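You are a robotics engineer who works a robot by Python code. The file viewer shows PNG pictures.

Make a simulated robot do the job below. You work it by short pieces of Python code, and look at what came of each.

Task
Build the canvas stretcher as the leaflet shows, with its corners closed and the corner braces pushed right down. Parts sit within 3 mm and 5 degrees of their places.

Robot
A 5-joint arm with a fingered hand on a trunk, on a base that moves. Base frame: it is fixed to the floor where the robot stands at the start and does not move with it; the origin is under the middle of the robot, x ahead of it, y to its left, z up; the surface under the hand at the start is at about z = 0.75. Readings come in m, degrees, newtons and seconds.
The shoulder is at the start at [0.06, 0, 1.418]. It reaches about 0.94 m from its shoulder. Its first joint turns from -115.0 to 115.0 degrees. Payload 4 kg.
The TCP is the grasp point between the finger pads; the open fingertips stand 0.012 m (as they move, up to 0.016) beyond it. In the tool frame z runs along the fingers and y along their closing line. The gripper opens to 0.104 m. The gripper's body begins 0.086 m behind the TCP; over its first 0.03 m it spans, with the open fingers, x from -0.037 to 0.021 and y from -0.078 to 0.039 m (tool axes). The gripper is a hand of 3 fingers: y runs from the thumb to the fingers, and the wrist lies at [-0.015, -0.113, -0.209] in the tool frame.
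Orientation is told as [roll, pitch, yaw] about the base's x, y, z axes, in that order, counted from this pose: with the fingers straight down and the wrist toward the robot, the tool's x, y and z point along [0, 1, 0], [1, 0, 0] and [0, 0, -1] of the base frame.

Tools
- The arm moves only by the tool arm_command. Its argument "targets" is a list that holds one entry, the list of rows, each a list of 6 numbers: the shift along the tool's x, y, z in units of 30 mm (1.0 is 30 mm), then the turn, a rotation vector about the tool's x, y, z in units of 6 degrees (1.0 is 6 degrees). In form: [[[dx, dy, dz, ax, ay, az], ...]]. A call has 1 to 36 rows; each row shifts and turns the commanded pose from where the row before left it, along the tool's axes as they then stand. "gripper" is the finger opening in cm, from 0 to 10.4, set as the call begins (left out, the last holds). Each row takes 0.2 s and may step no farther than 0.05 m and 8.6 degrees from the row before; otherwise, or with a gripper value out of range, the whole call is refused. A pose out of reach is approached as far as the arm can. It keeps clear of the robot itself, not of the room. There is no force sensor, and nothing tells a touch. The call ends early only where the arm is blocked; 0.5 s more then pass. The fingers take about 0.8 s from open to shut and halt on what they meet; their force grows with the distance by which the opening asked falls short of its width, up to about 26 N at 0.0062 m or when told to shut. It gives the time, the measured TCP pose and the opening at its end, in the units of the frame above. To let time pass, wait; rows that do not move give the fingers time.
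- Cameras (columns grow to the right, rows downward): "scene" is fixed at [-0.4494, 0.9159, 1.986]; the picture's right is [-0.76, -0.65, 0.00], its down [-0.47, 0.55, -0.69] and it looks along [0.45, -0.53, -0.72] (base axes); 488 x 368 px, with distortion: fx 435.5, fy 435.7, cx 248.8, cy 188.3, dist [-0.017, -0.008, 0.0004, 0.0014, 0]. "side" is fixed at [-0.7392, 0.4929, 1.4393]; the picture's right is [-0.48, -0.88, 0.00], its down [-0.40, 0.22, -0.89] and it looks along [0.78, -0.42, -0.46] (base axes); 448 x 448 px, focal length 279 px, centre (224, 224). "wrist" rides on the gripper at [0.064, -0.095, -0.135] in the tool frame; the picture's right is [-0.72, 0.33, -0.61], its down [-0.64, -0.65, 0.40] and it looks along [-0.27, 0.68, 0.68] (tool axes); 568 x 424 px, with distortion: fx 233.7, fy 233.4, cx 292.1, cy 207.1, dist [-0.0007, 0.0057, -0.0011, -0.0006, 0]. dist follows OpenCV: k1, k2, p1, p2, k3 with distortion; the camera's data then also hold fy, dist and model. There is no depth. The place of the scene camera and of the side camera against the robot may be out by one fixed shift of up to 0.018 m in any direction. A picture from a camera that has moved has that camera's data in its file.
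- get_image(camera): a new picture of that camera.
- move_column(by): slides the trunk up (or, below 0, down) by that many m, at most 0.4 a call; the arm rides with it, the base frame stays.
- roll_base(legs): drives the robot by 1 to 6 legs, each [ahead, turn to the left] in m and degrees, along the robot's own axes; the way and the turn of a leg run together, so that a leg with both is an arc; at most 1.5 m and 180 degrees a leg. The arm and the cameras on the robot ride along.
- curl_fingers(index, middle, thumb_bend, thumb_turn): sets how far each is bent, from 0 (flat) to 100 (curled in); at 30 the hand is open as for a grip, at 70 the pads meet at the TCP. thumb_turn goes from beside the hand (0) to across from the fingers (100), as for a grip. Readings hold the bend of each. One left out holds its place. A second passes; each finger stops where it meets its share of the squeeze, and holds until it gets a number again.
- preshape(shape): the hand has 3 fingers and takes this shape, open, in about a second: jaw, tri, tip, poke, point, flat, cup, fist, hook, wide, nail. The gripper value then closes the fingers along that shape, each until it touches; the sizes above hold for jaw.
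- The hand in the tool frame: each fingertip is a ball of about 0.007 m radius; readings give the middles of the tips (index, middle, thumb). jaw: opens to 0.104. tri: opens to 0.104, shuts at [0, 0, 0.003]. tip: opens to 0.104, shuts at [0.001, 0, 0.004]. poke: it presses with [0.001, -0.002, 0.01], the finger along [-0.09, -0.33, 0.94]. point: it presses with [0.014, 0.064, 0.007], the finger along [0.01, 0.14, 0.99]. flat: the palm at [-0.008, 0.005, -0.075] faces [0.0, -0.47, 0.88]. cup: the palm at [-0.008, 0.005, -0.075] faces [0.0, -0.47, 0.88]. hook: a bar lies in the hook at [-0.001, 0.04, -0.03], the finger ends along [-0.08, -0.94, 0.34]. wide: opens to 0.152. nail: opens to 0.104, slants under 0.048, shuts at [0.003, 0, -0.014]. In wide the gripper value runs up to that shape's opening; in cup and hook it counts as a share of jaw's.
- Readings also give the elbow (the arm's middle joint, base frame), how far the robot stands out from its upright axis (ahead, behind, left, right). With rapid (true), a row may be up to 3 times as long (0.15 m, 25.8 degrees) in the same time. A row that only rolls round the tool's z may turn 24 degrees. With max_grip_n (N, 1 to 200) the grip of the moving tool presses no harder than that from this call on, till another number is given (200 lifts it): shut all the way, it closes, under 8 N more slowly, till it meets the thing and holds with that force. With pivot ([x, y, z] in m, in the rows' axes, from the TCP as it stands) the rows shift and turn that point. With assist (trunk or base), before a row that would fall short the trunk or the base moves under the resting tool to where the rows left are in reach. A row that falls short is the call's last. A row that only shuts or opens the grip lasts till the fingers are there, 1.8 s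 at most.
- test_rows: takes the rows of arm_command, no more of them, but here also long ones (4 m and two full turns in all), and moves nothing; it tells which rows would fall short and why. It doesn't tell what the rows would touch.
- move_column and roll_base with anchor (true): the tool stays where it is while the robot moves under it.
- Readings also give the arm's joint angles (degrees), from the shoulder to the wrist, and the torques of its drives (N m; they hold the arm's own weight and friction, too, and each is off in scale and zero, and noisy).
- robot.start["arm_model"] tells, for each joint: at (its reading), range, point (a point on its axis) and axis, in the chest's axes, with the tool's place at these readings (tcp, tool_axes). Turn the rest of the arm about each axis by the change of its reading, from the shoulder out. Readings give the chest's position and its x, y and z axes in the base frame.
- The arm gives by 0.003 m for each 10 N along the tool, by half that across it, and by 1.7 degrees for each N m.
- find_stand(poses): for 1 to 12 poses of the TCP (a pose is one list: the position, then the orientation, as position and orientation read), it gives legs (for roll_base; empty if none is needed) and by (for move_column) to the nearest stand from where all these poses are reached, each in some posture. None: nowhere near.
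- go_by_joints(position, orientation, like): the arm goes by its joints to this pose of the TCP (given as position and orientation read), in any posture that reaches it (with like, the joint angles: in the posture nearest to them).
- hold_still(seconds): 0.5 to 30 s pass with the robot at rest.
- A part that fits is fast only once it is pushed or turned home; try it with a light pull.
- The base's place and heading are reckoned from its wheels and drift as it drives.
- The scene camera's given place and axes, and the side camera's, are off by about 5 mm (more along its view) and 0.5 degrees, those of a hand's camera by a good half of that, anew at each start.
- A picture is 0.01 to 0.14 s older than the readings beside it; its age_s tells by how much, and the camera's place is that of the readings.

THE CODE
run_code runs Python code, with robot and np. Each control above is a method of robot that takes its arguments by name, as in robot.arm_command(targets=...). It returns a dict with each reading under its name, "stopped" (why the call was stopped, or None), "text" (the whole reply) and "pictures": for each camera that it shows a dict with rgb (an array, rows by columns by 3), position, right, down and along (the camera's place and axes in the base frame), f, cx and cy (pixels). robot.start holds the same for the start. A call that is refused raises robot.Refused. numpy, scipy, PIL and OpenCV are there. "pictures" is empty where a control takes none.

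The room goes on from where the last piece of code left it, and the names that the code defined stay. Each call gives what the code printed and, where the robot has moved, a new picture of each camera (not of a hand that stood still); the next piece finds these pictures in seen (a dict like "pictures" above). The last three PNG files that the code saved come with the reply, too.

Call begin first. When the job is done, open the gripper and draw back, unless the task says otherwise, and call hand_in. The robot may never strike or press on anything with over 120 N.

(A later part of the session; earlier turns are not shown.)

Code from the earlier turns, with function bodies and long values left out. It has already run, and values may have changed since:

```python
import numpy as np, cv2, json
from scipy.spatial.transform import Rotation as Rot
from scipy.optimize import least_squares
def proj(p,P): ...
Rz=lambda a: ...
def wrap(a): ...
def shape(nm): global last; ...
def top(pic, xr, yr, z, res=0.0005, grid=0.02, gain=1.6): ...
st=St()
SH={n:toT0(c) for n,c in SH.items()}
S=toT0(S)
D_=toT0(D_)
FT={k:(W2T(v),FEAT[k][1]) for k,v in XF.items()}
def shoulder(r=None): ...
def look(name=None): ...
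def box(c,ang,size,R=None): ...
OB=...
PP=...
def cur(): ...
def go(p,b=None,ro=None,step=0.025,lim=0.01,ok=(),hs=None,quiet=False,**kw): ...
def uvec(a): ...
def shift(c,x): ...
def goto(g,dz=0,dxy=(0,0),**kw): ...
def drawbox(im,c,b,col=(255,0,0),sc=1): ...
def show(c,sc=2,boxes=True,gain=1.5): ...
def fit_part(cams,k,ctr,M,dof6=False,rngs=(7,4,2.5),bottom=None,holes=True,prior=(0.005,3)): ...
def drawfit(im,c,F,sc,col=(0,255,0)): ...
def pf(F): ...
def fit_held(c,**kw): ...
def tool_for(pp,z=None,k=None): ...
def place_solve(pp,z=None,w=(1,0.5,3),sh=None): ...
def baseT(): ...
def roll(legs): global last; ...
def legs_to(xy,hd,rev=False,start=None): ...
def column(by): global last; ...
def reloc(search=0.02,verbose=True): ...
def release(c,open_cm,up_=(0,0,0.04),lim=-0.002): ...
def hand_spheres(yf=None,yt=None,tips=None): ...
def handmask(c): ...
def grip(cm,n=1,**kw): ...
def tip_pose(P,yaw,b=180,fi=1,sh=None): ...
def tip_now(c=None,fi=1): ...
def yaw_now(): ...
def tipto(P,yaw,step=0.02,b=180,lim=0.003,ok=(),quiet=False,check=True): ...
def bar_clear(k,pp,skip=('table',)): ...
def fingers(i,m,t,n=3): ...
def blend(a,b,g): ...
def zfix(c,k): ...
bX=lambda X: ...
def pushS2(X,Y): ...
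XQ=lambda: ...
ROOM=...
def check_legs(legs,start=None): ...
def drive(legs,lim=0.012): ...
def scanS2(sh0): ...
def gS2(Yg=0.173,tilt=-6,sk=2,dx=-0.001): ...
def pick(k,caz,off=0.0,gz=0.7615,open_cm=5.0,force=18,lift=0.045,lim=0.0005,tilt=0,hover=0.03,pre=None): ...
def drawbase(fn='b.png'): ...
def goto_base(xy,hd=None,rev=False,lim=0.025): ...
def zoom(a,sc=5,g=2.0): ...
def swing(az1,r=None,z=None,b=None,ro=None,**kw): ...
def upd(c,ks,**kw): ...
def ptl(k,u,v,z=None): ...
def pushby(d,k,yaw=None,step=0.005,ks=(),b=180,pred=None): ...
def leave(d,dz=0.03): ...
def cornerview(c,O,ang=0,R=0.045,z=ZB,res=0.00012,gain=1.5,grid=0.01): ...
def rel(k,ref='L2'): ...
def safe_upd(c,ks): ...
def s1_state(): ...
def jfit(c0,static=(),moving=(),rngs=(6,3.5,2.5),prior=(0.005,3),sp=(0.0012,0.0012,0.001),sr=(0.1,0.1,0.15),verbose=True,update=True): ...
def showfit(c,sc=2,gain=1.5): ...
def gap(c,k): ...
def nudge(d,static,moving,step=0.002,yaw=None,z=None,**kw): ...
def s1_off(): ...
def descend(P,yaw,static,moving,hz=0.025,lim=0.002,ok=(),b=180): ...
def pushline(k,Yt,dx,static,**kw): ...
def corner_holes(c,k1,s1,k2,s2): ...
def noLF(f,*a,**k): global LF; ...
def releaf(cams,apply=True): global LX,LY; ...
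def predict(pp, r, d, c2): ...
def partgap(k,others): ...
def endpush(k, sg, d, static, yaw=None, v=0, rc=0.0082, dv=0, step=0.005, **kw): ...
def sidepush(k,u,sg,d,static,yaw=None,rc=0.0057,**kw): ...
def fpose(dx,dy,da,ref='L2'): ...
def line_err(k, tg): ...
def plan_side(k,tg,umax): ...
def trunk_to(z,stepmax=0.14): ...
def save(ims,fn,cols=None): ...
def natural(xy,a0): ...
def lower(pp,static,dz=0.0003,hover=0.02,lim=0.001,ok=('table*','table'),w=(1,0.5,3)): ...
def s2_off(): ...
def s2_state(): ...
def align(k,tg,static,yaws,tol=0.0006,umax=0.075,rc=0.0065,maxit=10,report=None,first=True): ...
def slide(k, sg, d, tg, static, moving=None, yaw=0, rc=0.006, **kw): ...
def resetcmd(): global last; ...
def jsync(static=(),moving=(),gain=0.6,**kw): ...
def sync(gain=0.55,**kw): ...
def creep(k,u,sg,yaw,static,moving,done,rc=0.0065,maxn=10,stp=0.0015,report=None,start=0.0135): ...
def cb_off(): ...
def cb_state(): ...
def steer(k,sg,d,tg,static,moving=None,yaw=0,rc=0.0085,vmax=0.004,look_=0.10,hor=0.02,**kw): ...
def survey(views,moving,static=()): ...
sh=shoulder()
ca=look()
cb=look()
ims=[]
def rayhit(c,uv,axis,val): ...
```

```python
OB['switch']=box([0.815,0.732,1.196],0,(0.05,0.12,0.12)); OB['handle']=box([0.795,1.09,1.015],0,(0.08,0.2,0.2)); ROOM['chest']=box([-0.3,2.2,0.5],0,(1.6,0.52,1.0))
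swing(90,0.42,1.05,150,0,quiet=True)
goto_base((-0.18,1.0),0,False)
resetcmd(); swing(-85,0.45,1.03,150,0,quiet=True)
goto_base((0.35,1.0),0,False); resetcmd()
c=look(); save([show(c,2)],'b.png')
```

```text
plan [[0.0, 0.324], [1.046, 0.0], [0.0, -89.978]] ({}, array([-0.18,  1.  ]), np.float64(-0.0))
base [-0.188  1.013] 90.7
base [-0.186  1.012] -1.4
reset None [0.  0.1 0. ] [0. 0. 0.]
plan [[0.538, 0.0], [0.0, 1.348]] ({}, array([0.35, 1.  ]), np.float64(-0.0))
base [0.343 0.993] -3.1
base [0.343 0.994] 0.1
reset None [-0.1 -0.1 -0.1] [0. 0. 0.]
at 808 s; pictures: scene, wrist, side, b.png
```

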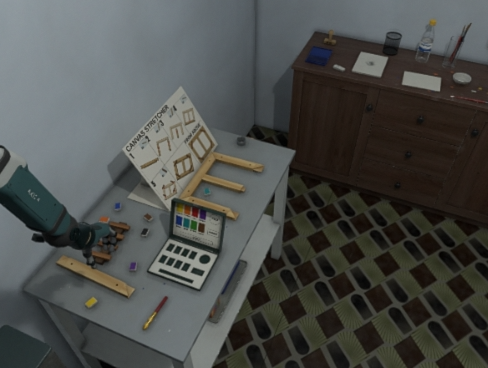

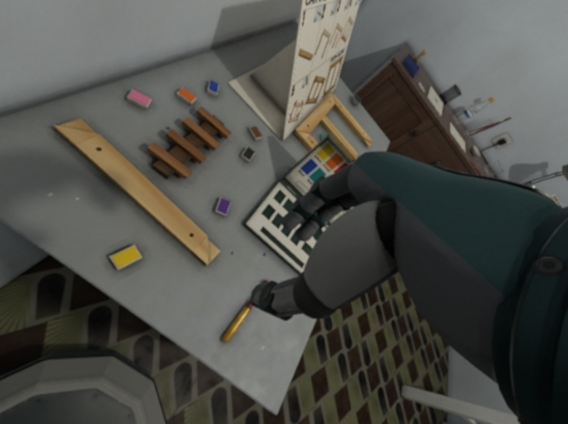

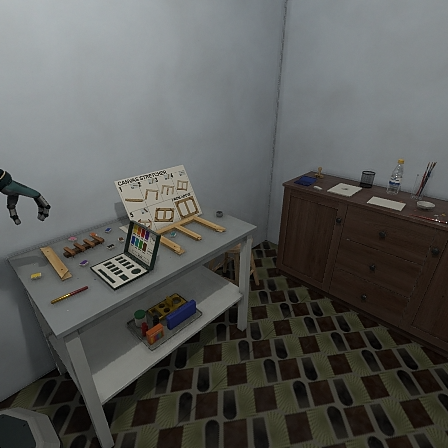

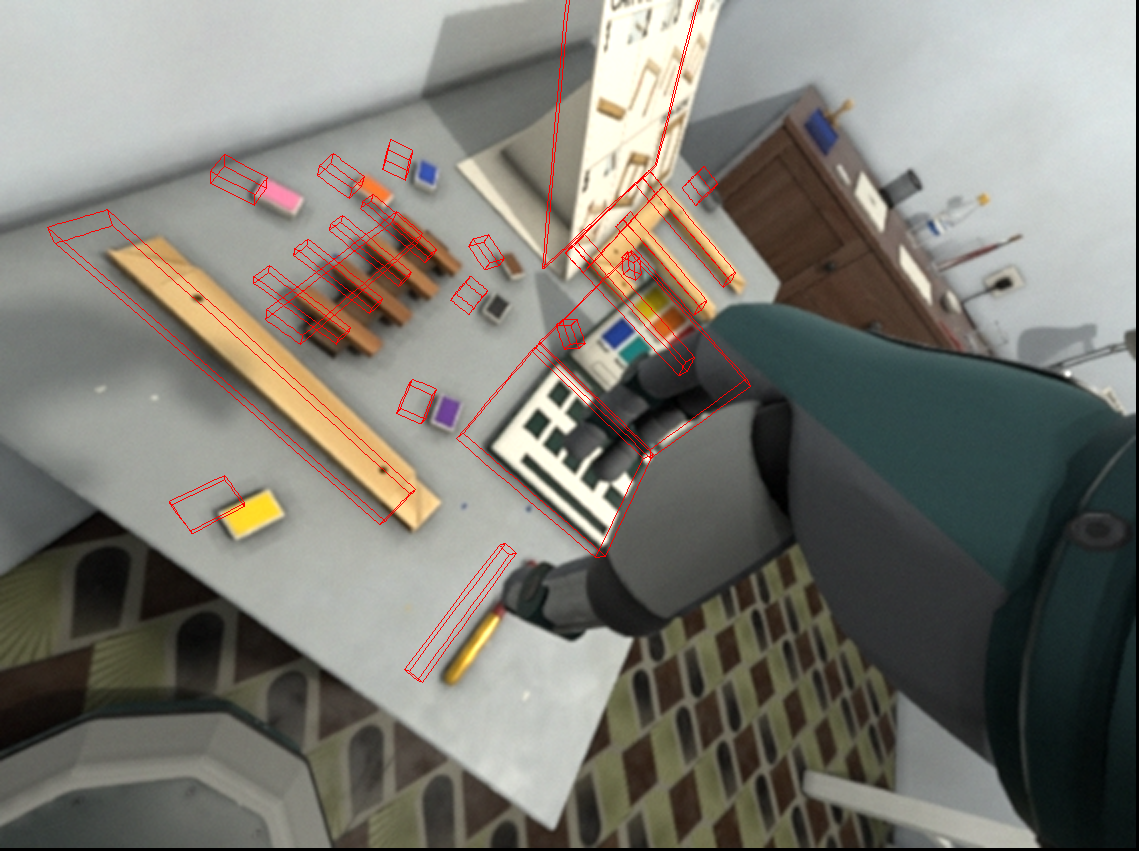

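```python
def manual_reloc(c,pts):
    X=np.array([FT[k][0] for k in pts]); U=np.array(list(pts.values()),float)
    f=lambda x:(proj(shift(c,np.array([x[0],x[1],0,0,0,x[2]])),X)-U).ravel(); sol=least_squares(f,np.zeros(3),x_scale=0.01); x=sol.x
    a=np.degrees(x[2]); tcp=c['tcp'][0]; st.t=tcp+Rz(a)@(st.t-tcp)+[x[0],x[1],0]; st.th+=a; print('manual',np.round(x[:2]*1000,1),round(a,2),np.round(sol.fun,1))
manual_reloc(c,{'pink':(139,98),'orng':(186,95),'blue':(213,87),'purple':(223,206),'yel':(125,256)})
c=reloc(0.008); resetcmd(); print(baseT(),c['keys']); save([show(c,2)],'b.png')
```

```text
manual [25.4  8.1] 0.82 [-0.2 -0.8  0.7 -0.3  0.3 -0.6  0.   0.1 -0.   0.9]
reloc [-0.1  1.6  0.2] [ 0.02 -0.01 -0.18] 19 0.17
reloc [0.1 0.  0.3] [ 0.01  0.01 -0.  ] 17 0.15
reset None [-0.5 -0.7 -0.8] [ 0.   0.  -0.1]
(array([0.3634, 1.0028]), np.float64(0.7289411027573927)) ['b1', 'b2', 'b3', 'blue', 'brown', 'orng', 'pink', 'purple', 'w1', 'w2', 'w3', 'yel', 'lf6', 'lf10', 'lf18', 'lf24', 'lf34']
at 809 s; pictures: scene, wrist, side, b.png
```

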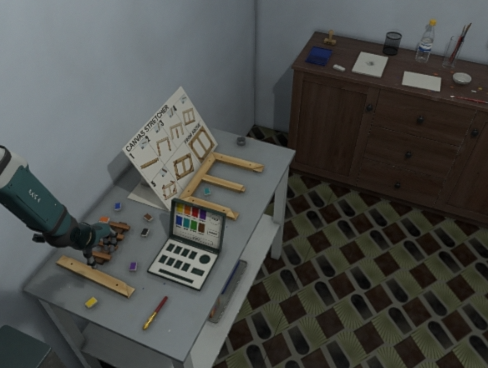

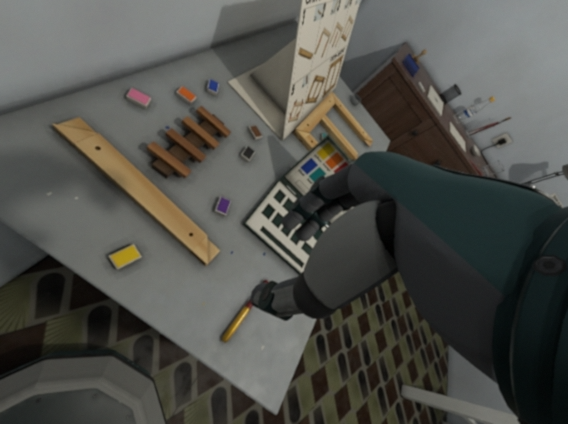

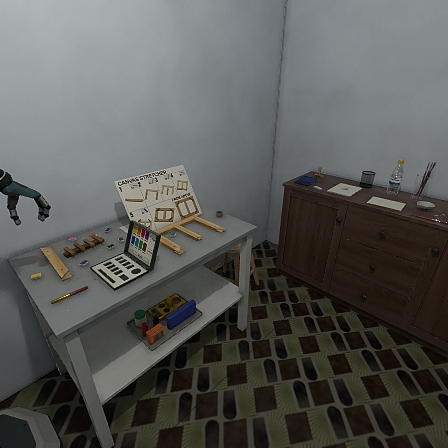

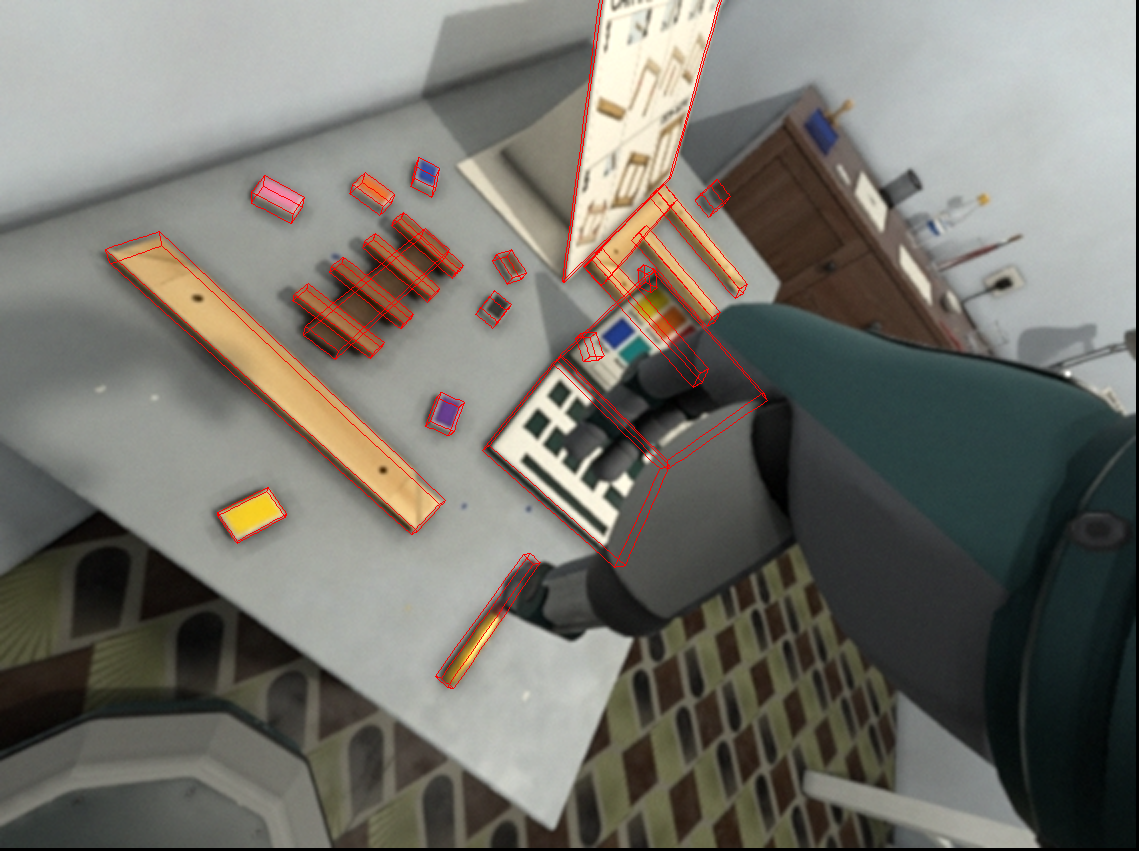

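```python
print(check_legs([(0.13,0)])); roll([(0.13,0)]); c=reloc(0.01); resetcmd(); print(baseT(),shoulder())
go([0.60,0.46,0.86],150,0); c=jsync([],['L1']); SH['br0']=c
go([0.61,0.42,0.83],135,0); c2=jsync([],['L1']); SH['br1']=c2
save([show(c,1.7,False),show(c2,1.7,False)],'a.png')
save([top(c,(0.60,0.72),(0.26,0.46),0.778,0.00022,0.01,2.0),top(c2,(0.60,0.72),(0.26,0.46),0.778,0.00022,0.01,2.0)],'b.png')
```

```text
({'base-wall': 0.048}, array([0.493, 1.004]), np.float64(0.7))
base [0.496 1.004] 0.6
reloc [-1.  -2.9  0. ] [0.02 0.03 0.12] 10 0.09
reloc [-0.1  0.1 -0. ] [ 0.01  0.02 -0.02] 10 0.11
reset None [ 0.9 -1.  -1.2] [0. 0. 0.]
(array([0.4945, 1.0011]), np.float64(0.7246999482624652)) [0.5545 1.0019 1.3384]
at [0.6  0.46 0.86] b 150.0 ro 0.0 err mm [-0.6 -1.2 -1.5] deg [0.1 0.1 0.1] w 0.049 {}
cam [ 1.7 -0.5  0.3] lm 8 | L1 n146 h2 m0.09 (0.6286 0.4938 177.90);
at [0.61 0.42 0.83] b 135.0 ro 0.0 err mm [-1.1  1.4 -0.1] deg [ 0.2 -0.1 -0.1] w 0.049 {}
cam [ 2.2  1.  -0.3] lm 5 | L1 n87 h1 m0.09 (0.6284 0.4937 177.86);
at 815 s; pictures: scene, wrist, side, a.png, b.png
```

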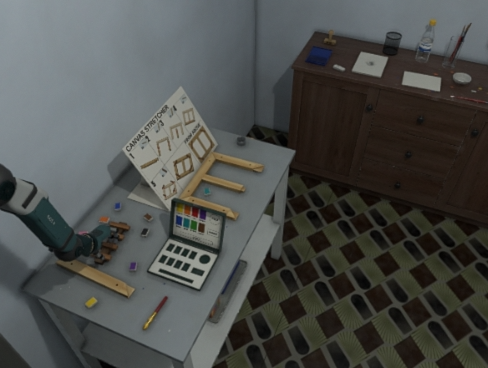

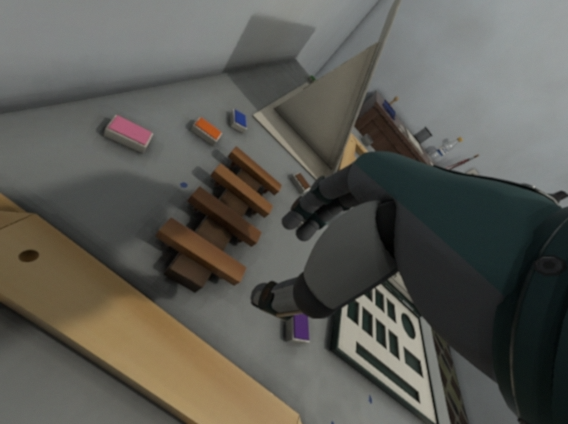

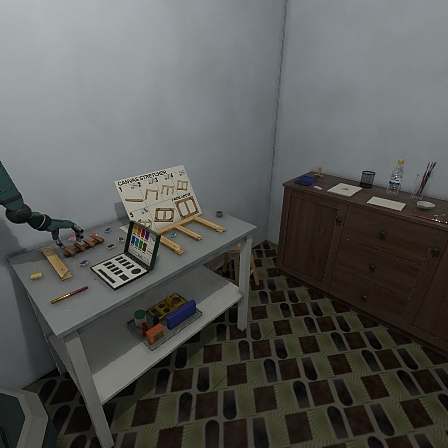

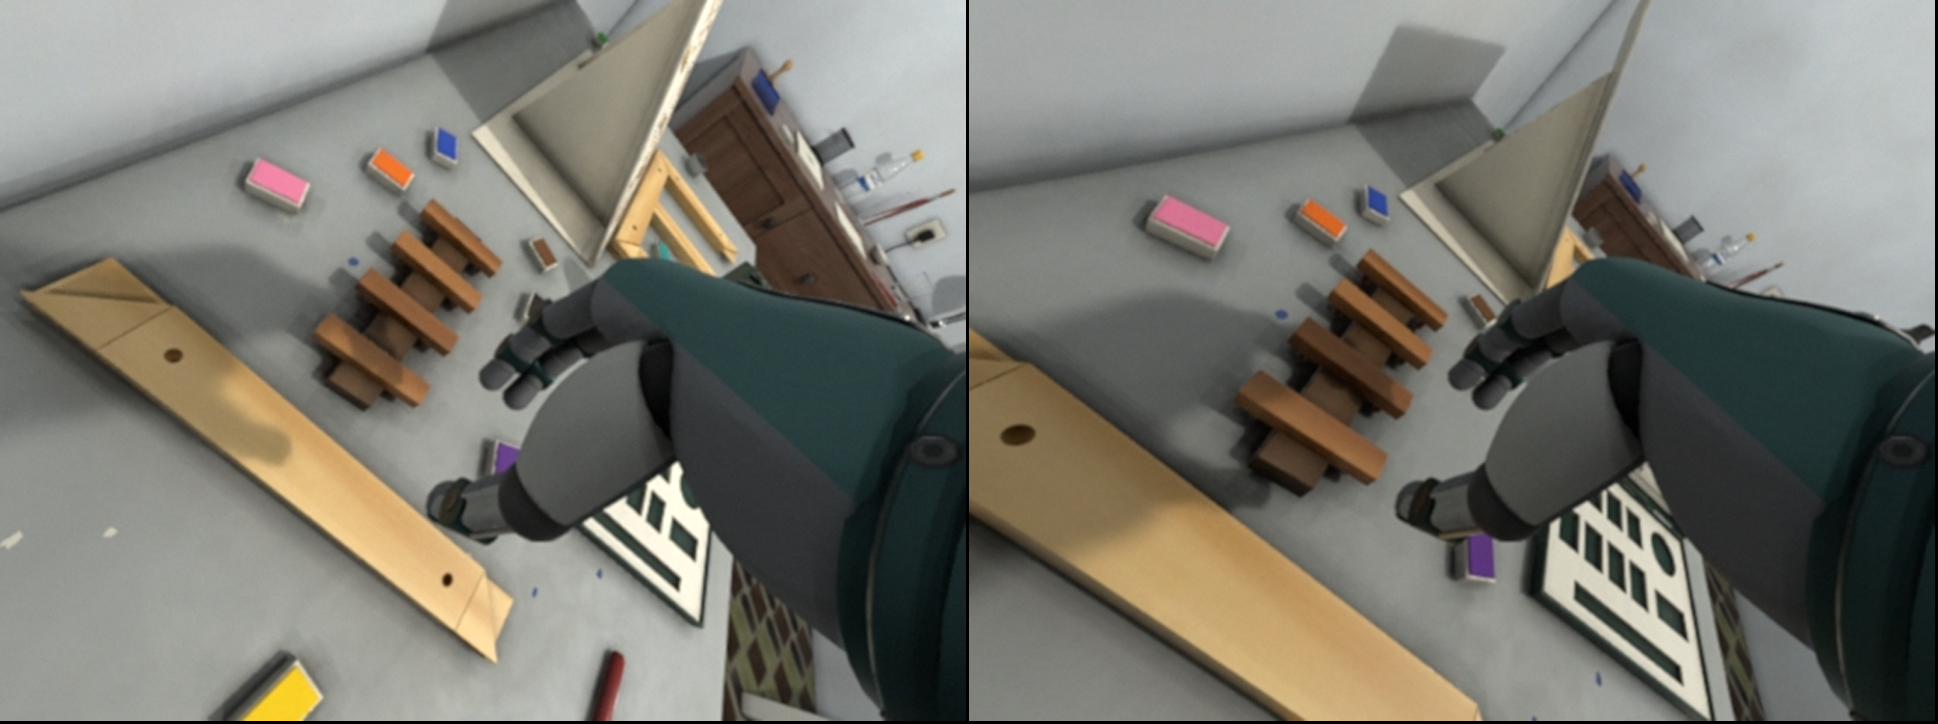

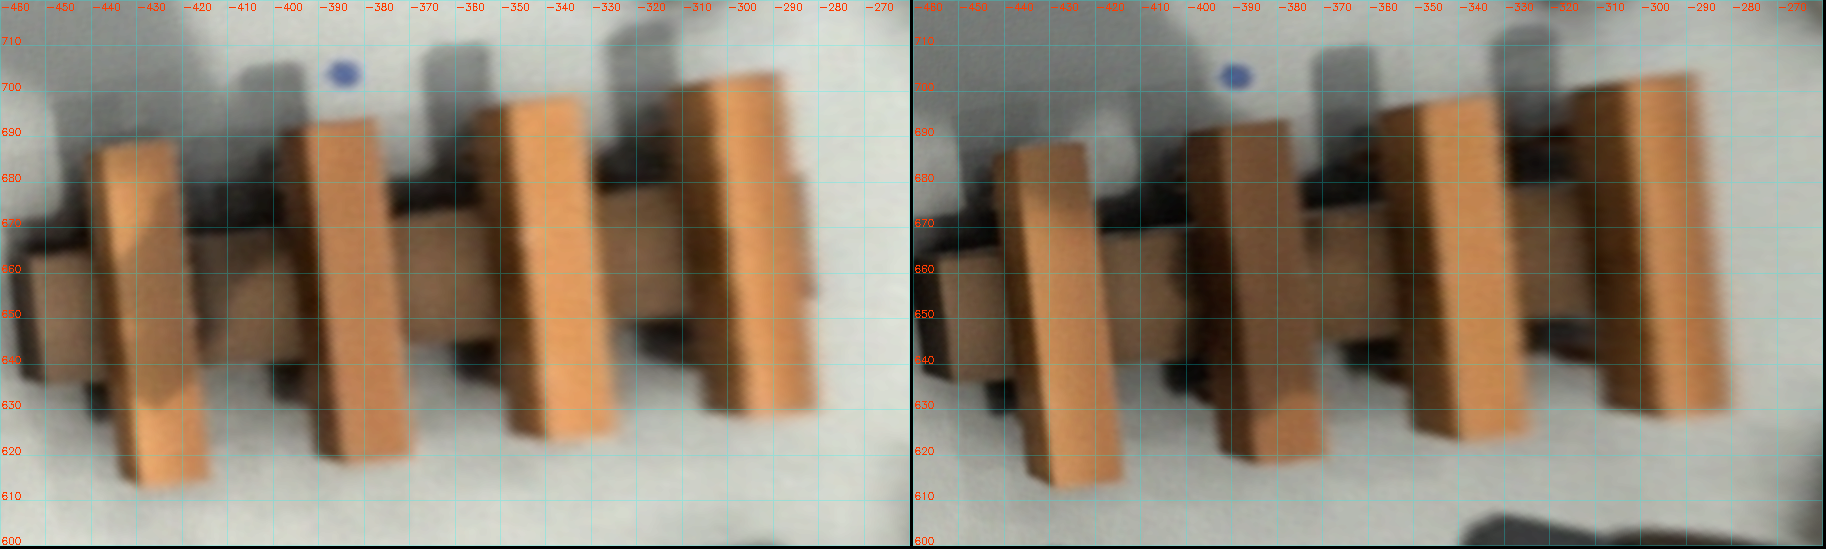

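```python
g=pick('L1',90,0.002,gz=0.7612,open_cm=4.8,force=20,lift=0.05,pre=0.06)
```

```text
psi -7.9 lean 6.0 [ 84.9424  86.169    0.      91.0967   0.     -34.6768   9.9307]
at [0.6271 0.4937 0.8249] b 142.6 ro 9.9 err mm [-0.2  0.  -0.7] deg [-0.2 -0.1 -0. ] w 0.049 {}
at [0.6271 0.4937 0.7949] b 142.6 ro 9.9 err mm [-0.7  1.3 -0.2] deg [-0.1  0.   0.1] w 0.049 {}
L1 [0.6286 0.4934 0.7597] ang 177.82 tilt [0. 0.] n 112 2 med 0.10 sd [0.13 0.05 0.01 0.   0.   0.03]
at [0.6272 0.4934 0.7649] b 142.6 ro 10.0 err mm [-4.5  1.  -0.3] deg [-0.1  0.2  0. ] w 0.049 {'rest': (0.0017, 'idip'), 'table': (0.0025, 'mtip'), 'L1': (0.0062, 'ttip')}
down [-0.8 -0.7  0.8] 8
w 0.0324 [[0.6318, 0.4714, 0.7626], [0.6141, 0.4703, 0.7614], [0.6275, 0.5144, 0.7627]]
at [0.6264 0.4928 0.8153] b 142.6 ro 9.9 err mm [-1.9  1.9 -0. ] deg [-0.2  0.2  0. ] w 0.0306 {'table*': (0.0023, 'held'), 'table': (0.0053, 'mtip')}
L1 [0.6212 0.4909 0.8083] ang 176.39 tilt [-3.42  2.89] n 135 1 med 0.15 sd [1.84 0.24 0.59 0.24 0.41 0.23]
w 0.0306
at 823 s; pictures: scene, wrist, side, a.png
```

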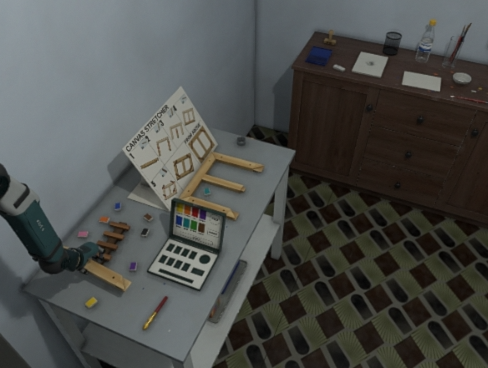

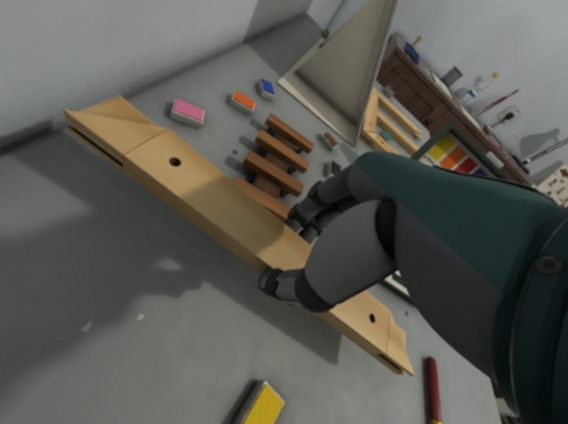

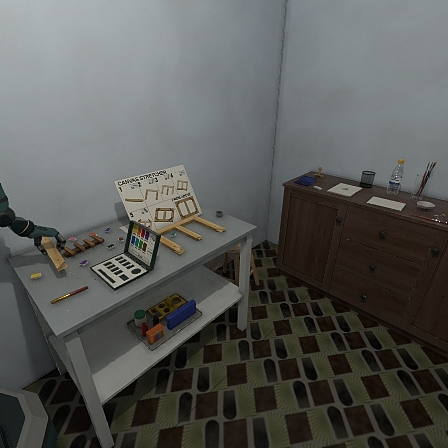

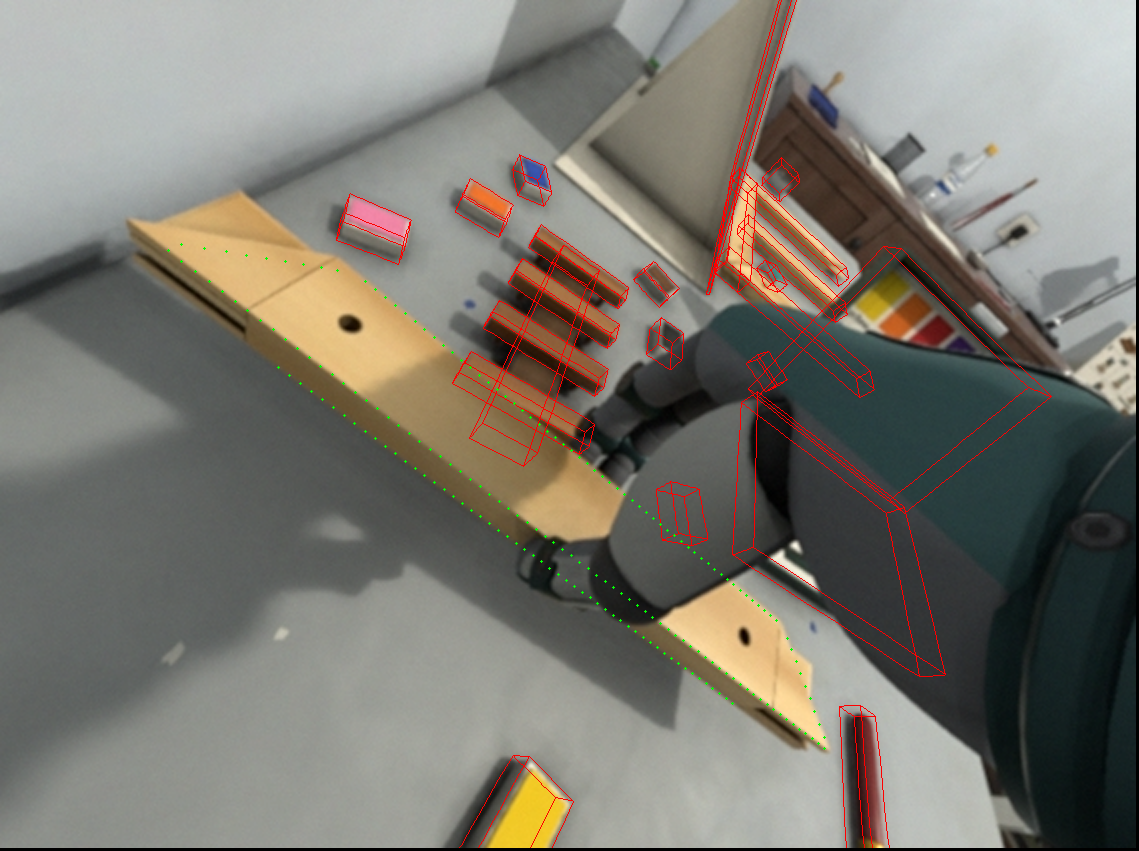

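```python
def refit_held(c,tries=((0,0,0),(0.006,0,3),(0.006,0,-3),(-0.006,0,3),(0,3,0),(0,-3,0))):
    k,hp,hR=st.held; p,R=c['tcp']; best=None
    for du,rx,ry in tries:
        M=R@hR@Rot.from_euler('xy',[rx,ry],degrees=True).as_matrix(); ctr=p+R@hp-du*M[:,0]
        try: F=fit_part(c,k,ctr,M,True,rngs=(12,7,4,2.5),prior=(0.01,6))
        except Exception: continue
        sc=F['n']+15*F['nh']-100*F['med']
        if best is None or sc>best[0]: best=(sc,F)
    F=best[1]; pf(F); st.held=(k,R.T@(F['ctr']-p),R.T@F['M']); return F
c=sync(); F=refit_held(c); go(st.cmd[0]+[-0.03,0.02,0.08]); last=robot.hold_still(seconds=3); c=sync(); F=refit_held(c)
im=show(c,2,False); drawfit(im,c,F,2); save([im],'a.png'); print(last['gripper_width'],last['bend'])
```

```text
L1 [0.6282 0.4924 0.8118] ang 175.82 tilt [-2.57  2.81] n 146 2 med 0.09 sd [0.12 0.1  0.13 0.2  0.12 0.07]
at [0.5962 0.513  0.8958] b 142.6 ro 9.9 err mm [-3.8  1.9 -2.3] deg [ 0.1  0.3 -0.1] w 0.03 {}
L1 [0.597  0.5118 0.8882] ang 174.47 tilt [-3.58  3.26] n 143 2 med 0.07 sd [0.11 0.11 0.14 0.2  0.11 0.07]
0.0299 [60.0, 58.0, 58.0, 100.0]
at 827 s; pictures: scene, wrist, side, a.png
```

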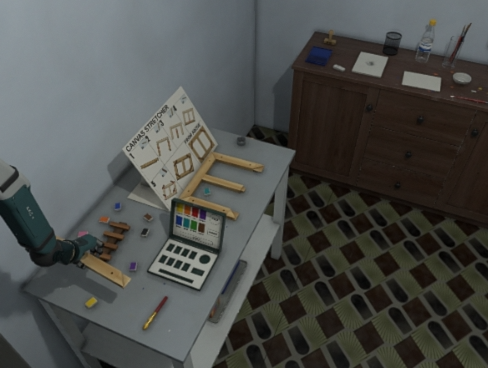

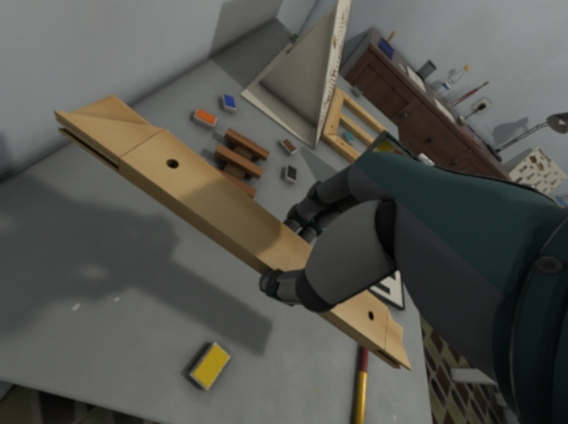

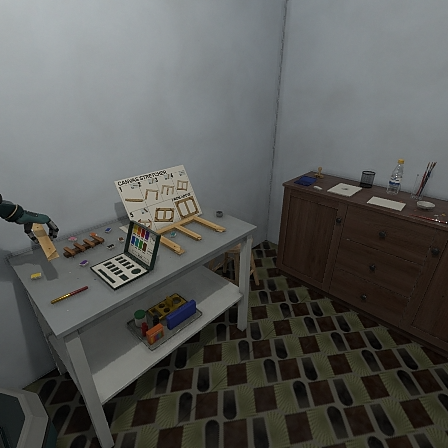

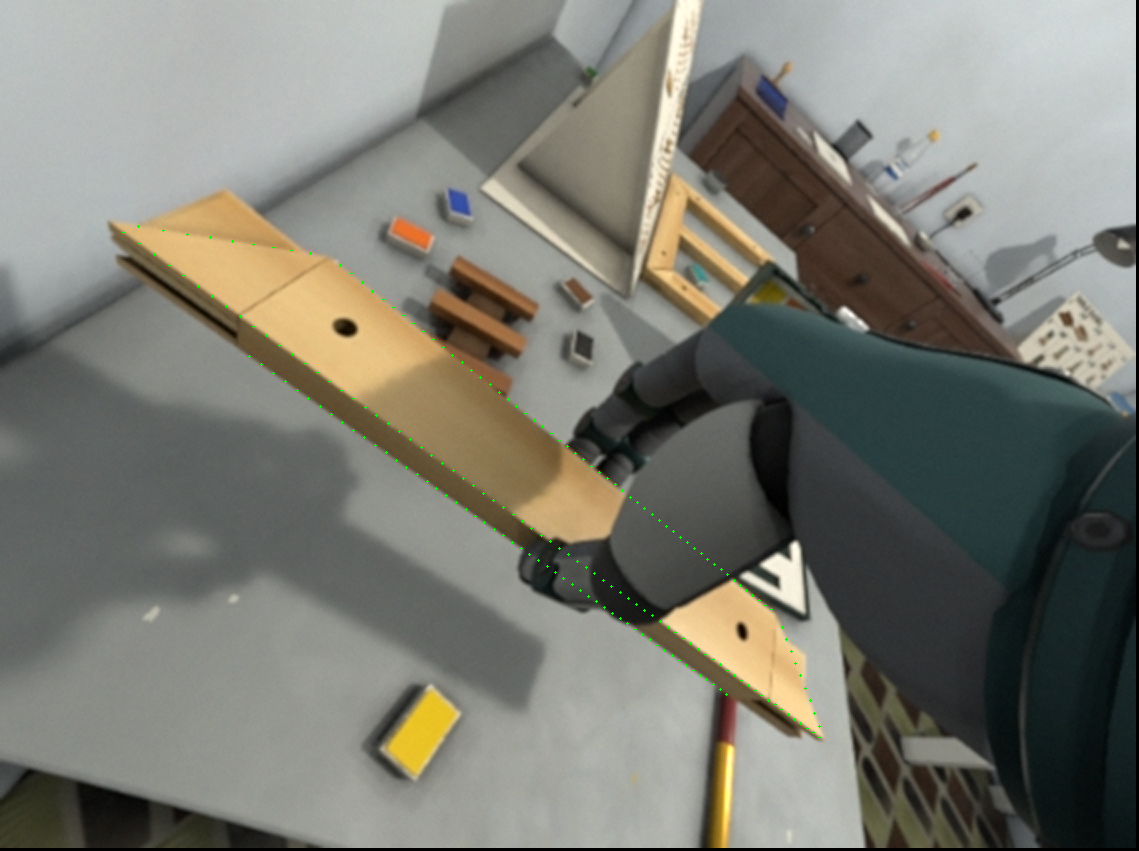

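```python
go([0.59,0.55,1.03],quiet=True)
tgt=fpose(-0.255,0.0005,-90); p,R,W,az,b=tool_for(tgt); print(tgt,p,W,az,b)
goto_base((-0.18,1.0),None,True); resetcmd()
swing(baseT()[1],0.45,1.03,quiet=True)
shx=-0.07; shy=W[1]-(W[0]-shx)*np.tan(np.radians(az)); print(shy)
goto_base((-0.185,shy),0,False); resetcmd()
```

```text
[np.float64(0.27139666306926874), np.float64(-0.06157741975862787), -88.82129157327687] [ 0.2713 -0.0632  0.7641] [ 0.1707 -0.0889  0.9789] 4.556963175184127 146.2546271187274
plan [[0.0, -0.614], [-0.675, 0.0]] ({'base-wall': 0.046}, array([-0.18,  1.  ]), np.float64(0.1))
base [-0.169  0.99 ] 0.5
reset None [0.1 0.2 0.2] [0. 0. 0.]
-0.10807114881119224
plan [[0.0, -91.316], [1.097, 0.0], [0.0, 90.795]] ({}, array([-0.185, -0.108]), np.float64(0.0))
base [-0.17   0.989] -90.1
base [-0.161 -0.112] -89.0
base [-0.161 -0.112] 2.7
reset None [ 0.3 -1.   0.9] [0. 0. 0.]
at 856 s; pictures: scene, wrist, side
```

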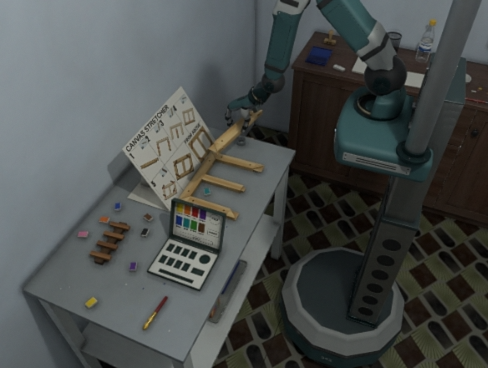

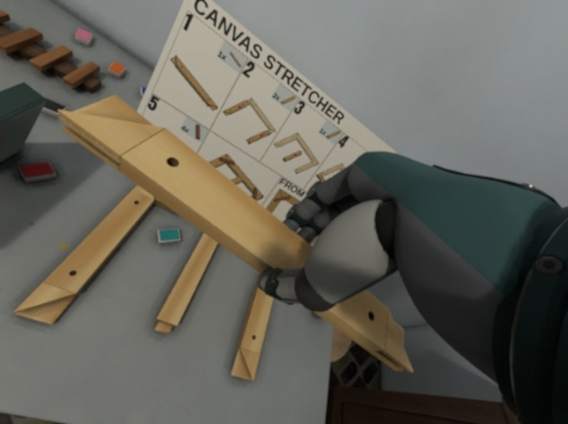

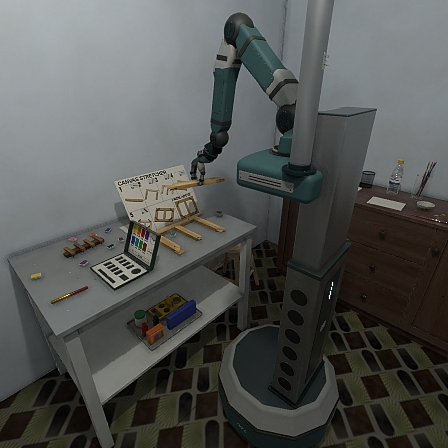

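```python
c=reloc(0.04); resetcmd(); print(baseT(),shoulder()); F=refit_held(c)
g=place_solve(tgt); print(g['err'],g['q'],natural(tgt[:2],tgt[2])-tgt[2])
save([show(c,2)],'b.png')
```

```text
reloc [21.1 -1.2 -0.4] [ 0.01 -0.13  0.17] 28 0.16
reloc [ 0.1 -0.3 -1.1] [ 0.02 -0.25  0.06] 29 0.11
reset None [-0.   0.6 -0.4] [-0.1   0.01  0.  ]
(array([-0.1397, -0.1152]), np.float64(2.89390765868216)) [-0.0798 -0.1122  1.3381]
L1 [ 0.3674 -0.0859  1.0278] ang -98.67 tilt [-2.76  3.46] n 144 2 med 0.15 sd [0.11 0.15 0.13 0.21 0.13 0.07]
[ 0.2719 -1.1038 -0.0736] [ -2.1072  86.2239   0.     114.569    0.     -54.8454   3.6748] -1.9441590805090385
at 857 s; pictures: scene, wrist, side, b.png
```

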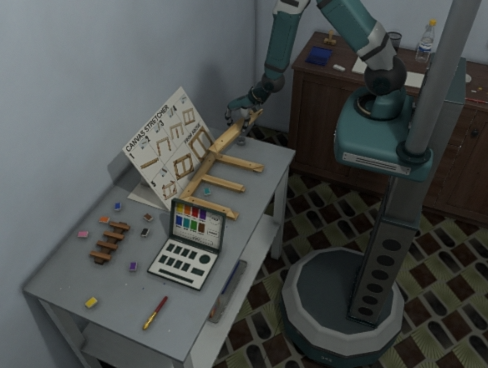

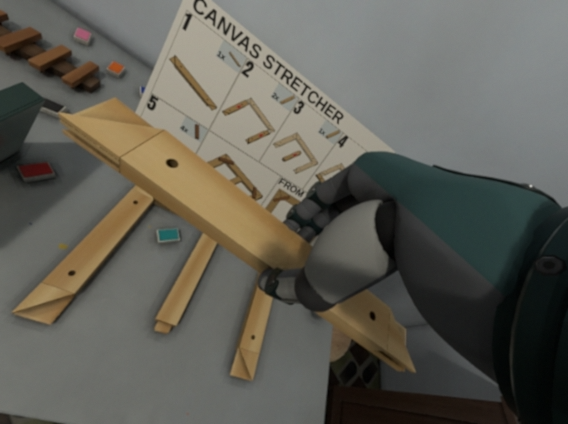

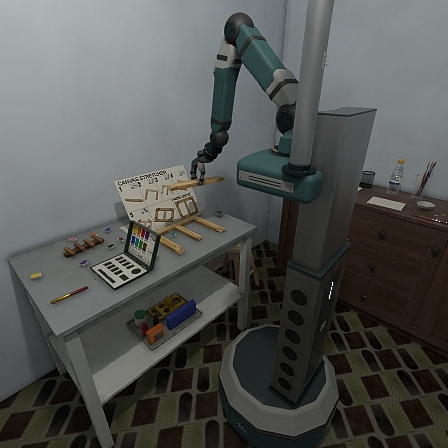

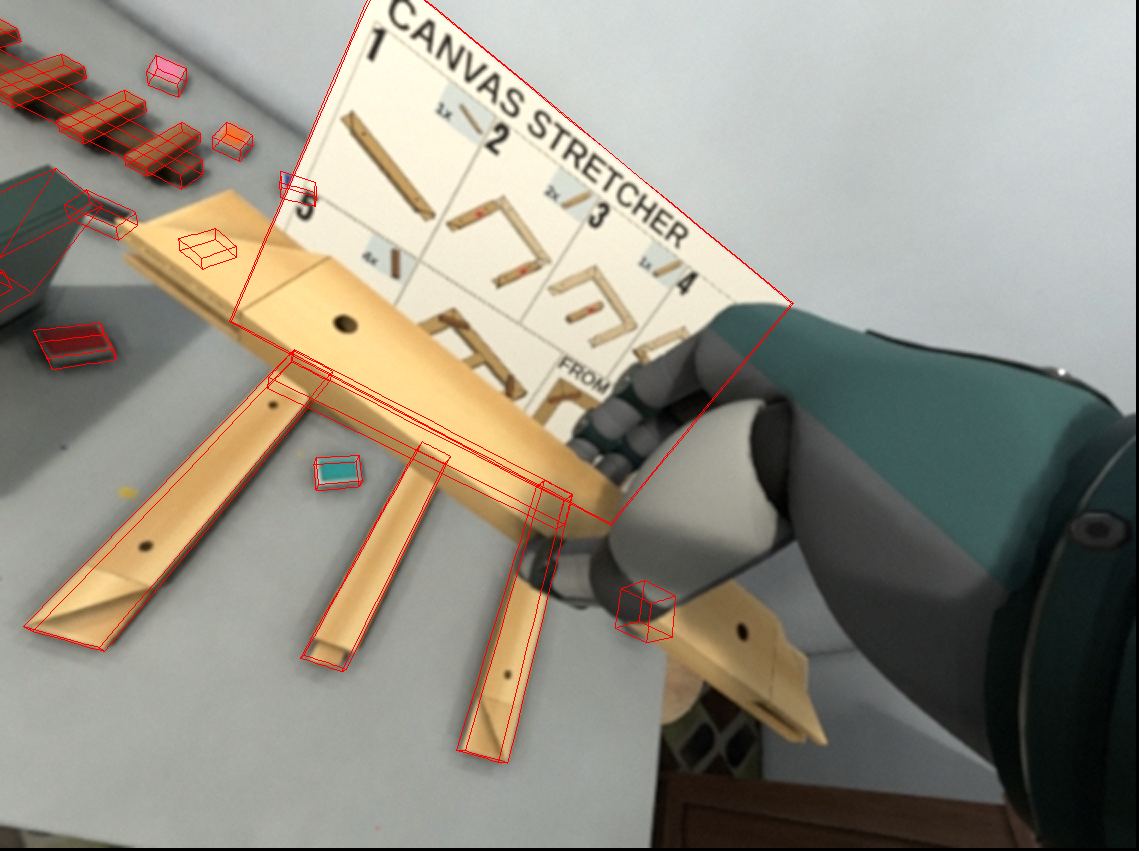

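```python
ST=['S1','S2','CB']
g=place_solve(tgt,w=(1,1,1)); goto(g,0.06); c=jsync(ST); refit_held(c)
c=lower(tgt,ST,w=(1,1,1),dz=0.0005)
save([show(c,2)],'b.png')
```

```text
at [ 0.271  -0.0641  0.8242] b 146.1 ro 4.1 err mm [ 0.9  0.6 -2. ] deg [ 0.1 -0.   0. ] w 0.029 {}
cam [ 2.3  2.7 -0.5] lm 31 | S1 n3 h0 m0.09; S2 n108 h2 m0.10; CB n66 h0 m0.17;
L1 [ 0.2749 -0.0582  0.8189] ang -89.33 tilt [ 1.33 -0.04] n 145 2 med 0.12 sd [0.09 0.13 0.14 0.21 0.12 0.07]
orient err [ 0.08 -1.18 -0.71] [ -2.0374  86.1364   0.     114.6243   0.     -54.6857   4.5241]
cam [ 2.2  2.3 -0.5] lm 25 | S1 n12 h0 m0.14; S2 n118 h2 m0.08; CB n71 h0 m0.09;
L1 [ 0.2715 -0.0625  0.7805] ang -89.99 tilt [ 1.53 -0.1 ] n 145 2 med 0.11 sd [0.09 0.12 0.13 0.2  0.12 0.07]
cam [2.6 2.7 1. ] lm 24 | S1 n2 h0 m0.24; S2 n118 h2 m0.06; CB n73 h0 m0.06;
over [ 0.1 -0.7 -0. ] (array([ 0.2715, -0.0623,  0.7662]), np.float64(-89.99133174528255), array([ 1.5473, -0.0423]))
cam [ 2.   2.  -0.1] lm 24 | S1 n0 h0 m9.00; S2 n118 h2 m0.07; CB n71 h0 m0.09;
L1 [ 0.2705 -0.0607  0.7609] ang -91.89 tilt [ 0.64 -0.47] n 147 2 med 0.11 sd [0.1  0.13 0.14 0.2  0.12 0.08]
down [-0.9  0.8  0.5] [ 0.2705 -0.0607  0.7609] -91.88387787090454 [ 0.6427 -0.4645]
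at 863 s; pictures: scene, wrist, side, b.png
```

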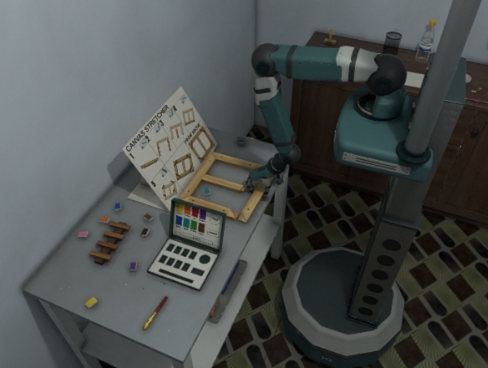

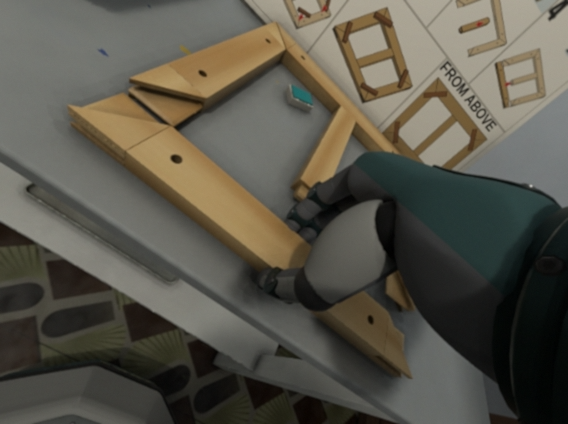

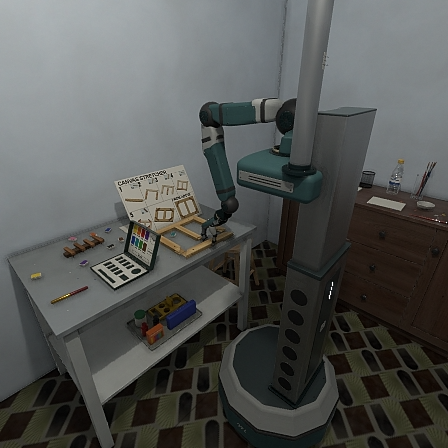

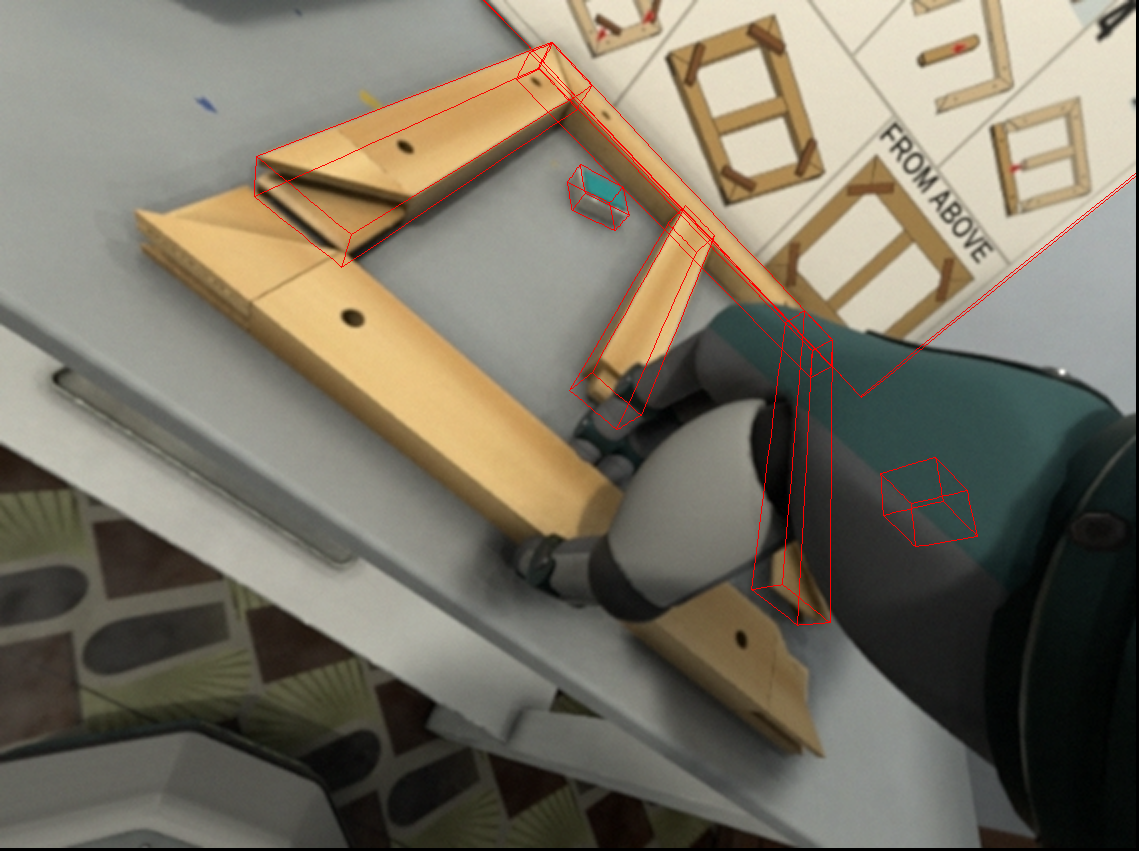

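```python
go(st.cmd[0]-[0,0,0.0008],lim=-0.005,quiet=True); c=jsync(ST,verbose=False); fit_held(c)
c=release(c,4.6,(0,0,0.06))
go(st.cmd[0]+[0.02,0,0.04],quiet=True); fingers(46,15,100)
def l1_off():
    dx,dy,a=rel('L1'); a=wrap(a+90); s=np.sin(np.radians(a)); return (-0.204-(dx-0.132*s))*1000,(-0.204-(dx+0.132*s))*1000,dy*1000,a
def l1_state(): print('L1 rel: to go left %.1f right %.1f mm; left of line %.1f mm; ang %.2f'%l1_off())
ALL=['L2','S1','S2','CB','L1']
cs=survey([((0.30,-0.24,0.92),-30),((0.28,-0.14,0.90),-60)],ALL); l1_state()
save([showfit(c,1.7) for c in cs[:2]],'b.png')
```

```text
L1 [ 0.2704 -0.0597  0.7608] ang -91.24 tilt [ 0.59 -0.48] n 145 2 med 0.10 sd [0.1  0.12 0.14 0.2  0.12 0.08]
at [ 0.27   -0.0629  0.8248] b 146.1 ro 4.8 err mm [-2.9 -3.3  1.1] deg [-0.2  0.  -0.2] w 0.0463 {'table': (0.0038, 'mtip'), 'L1': (0.0042, 'itip')}
[46.0, 15.0, 100.0, 88.0] [[0.0064, 0.0385, 0.0043], [-0.0113, 0.0853, -0.0031], [-0.0007, 0.0229, -0.014]] [0.0266 0.0489 0.0026]
cam [ 1.4  1.9 -0.8] lm 4 | L2 n67 h1 m0.35 (0.5259 -0.0571 91.50); S1 n118 h2 m0.13 (0.4270 -0.1926 1.79); S2 n78 h1 m0.05 (0.4203 0.0744 -179.46); CB n94 h0 m0.15 (0.4243 -0.0588 0.94); L1 n149 h2 m0.16 (0.2696 -0.0600 -90.12);
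S1 rel: to go 0.4 mm; outward offset far 0.4 near 1.4 mm; ang 0.29
S2 rel: to go 0.1 mm; outward offset far 0.4 near 3.9 mm; ang -0.96
CB rel: to go -0.5 mm; left of line far 0.0 near 1.9 mm; ang -0.56
cam [ 0.7  3.1 -0.6] lm 3 | L2 n127 h2 m0.14 (0.5263 -0.0568 91.15); S1 n114 h2 m0.09 (0.4270 -0.1924 1.80); S2 n118 h2 m0.11 (0.4203 0.0748 -179.44); CB n94 h0 m0.16 (0.4242 -0.0583 0.90); L1 n113 h1 m0.19 (0.2698 -0.0597 -89.96);
S1 rel: to go 0.0 mm; outward offset far 0.3 near 2.7 mm; ang 0.65
S2 rel: to go 1.4 mm; outward offset far 0.7 near 2.8 mm; ang -0.59
CB rel: to go 0.1 mm; left of line far 0.2 near 1.0 mm; ang -0.25
L1 rel: to go left 49.9 right 55.1 mm; left of line 2.3 mm; ang -1.12
at 875 s; pictures: scene, wrist, side, b.png
```

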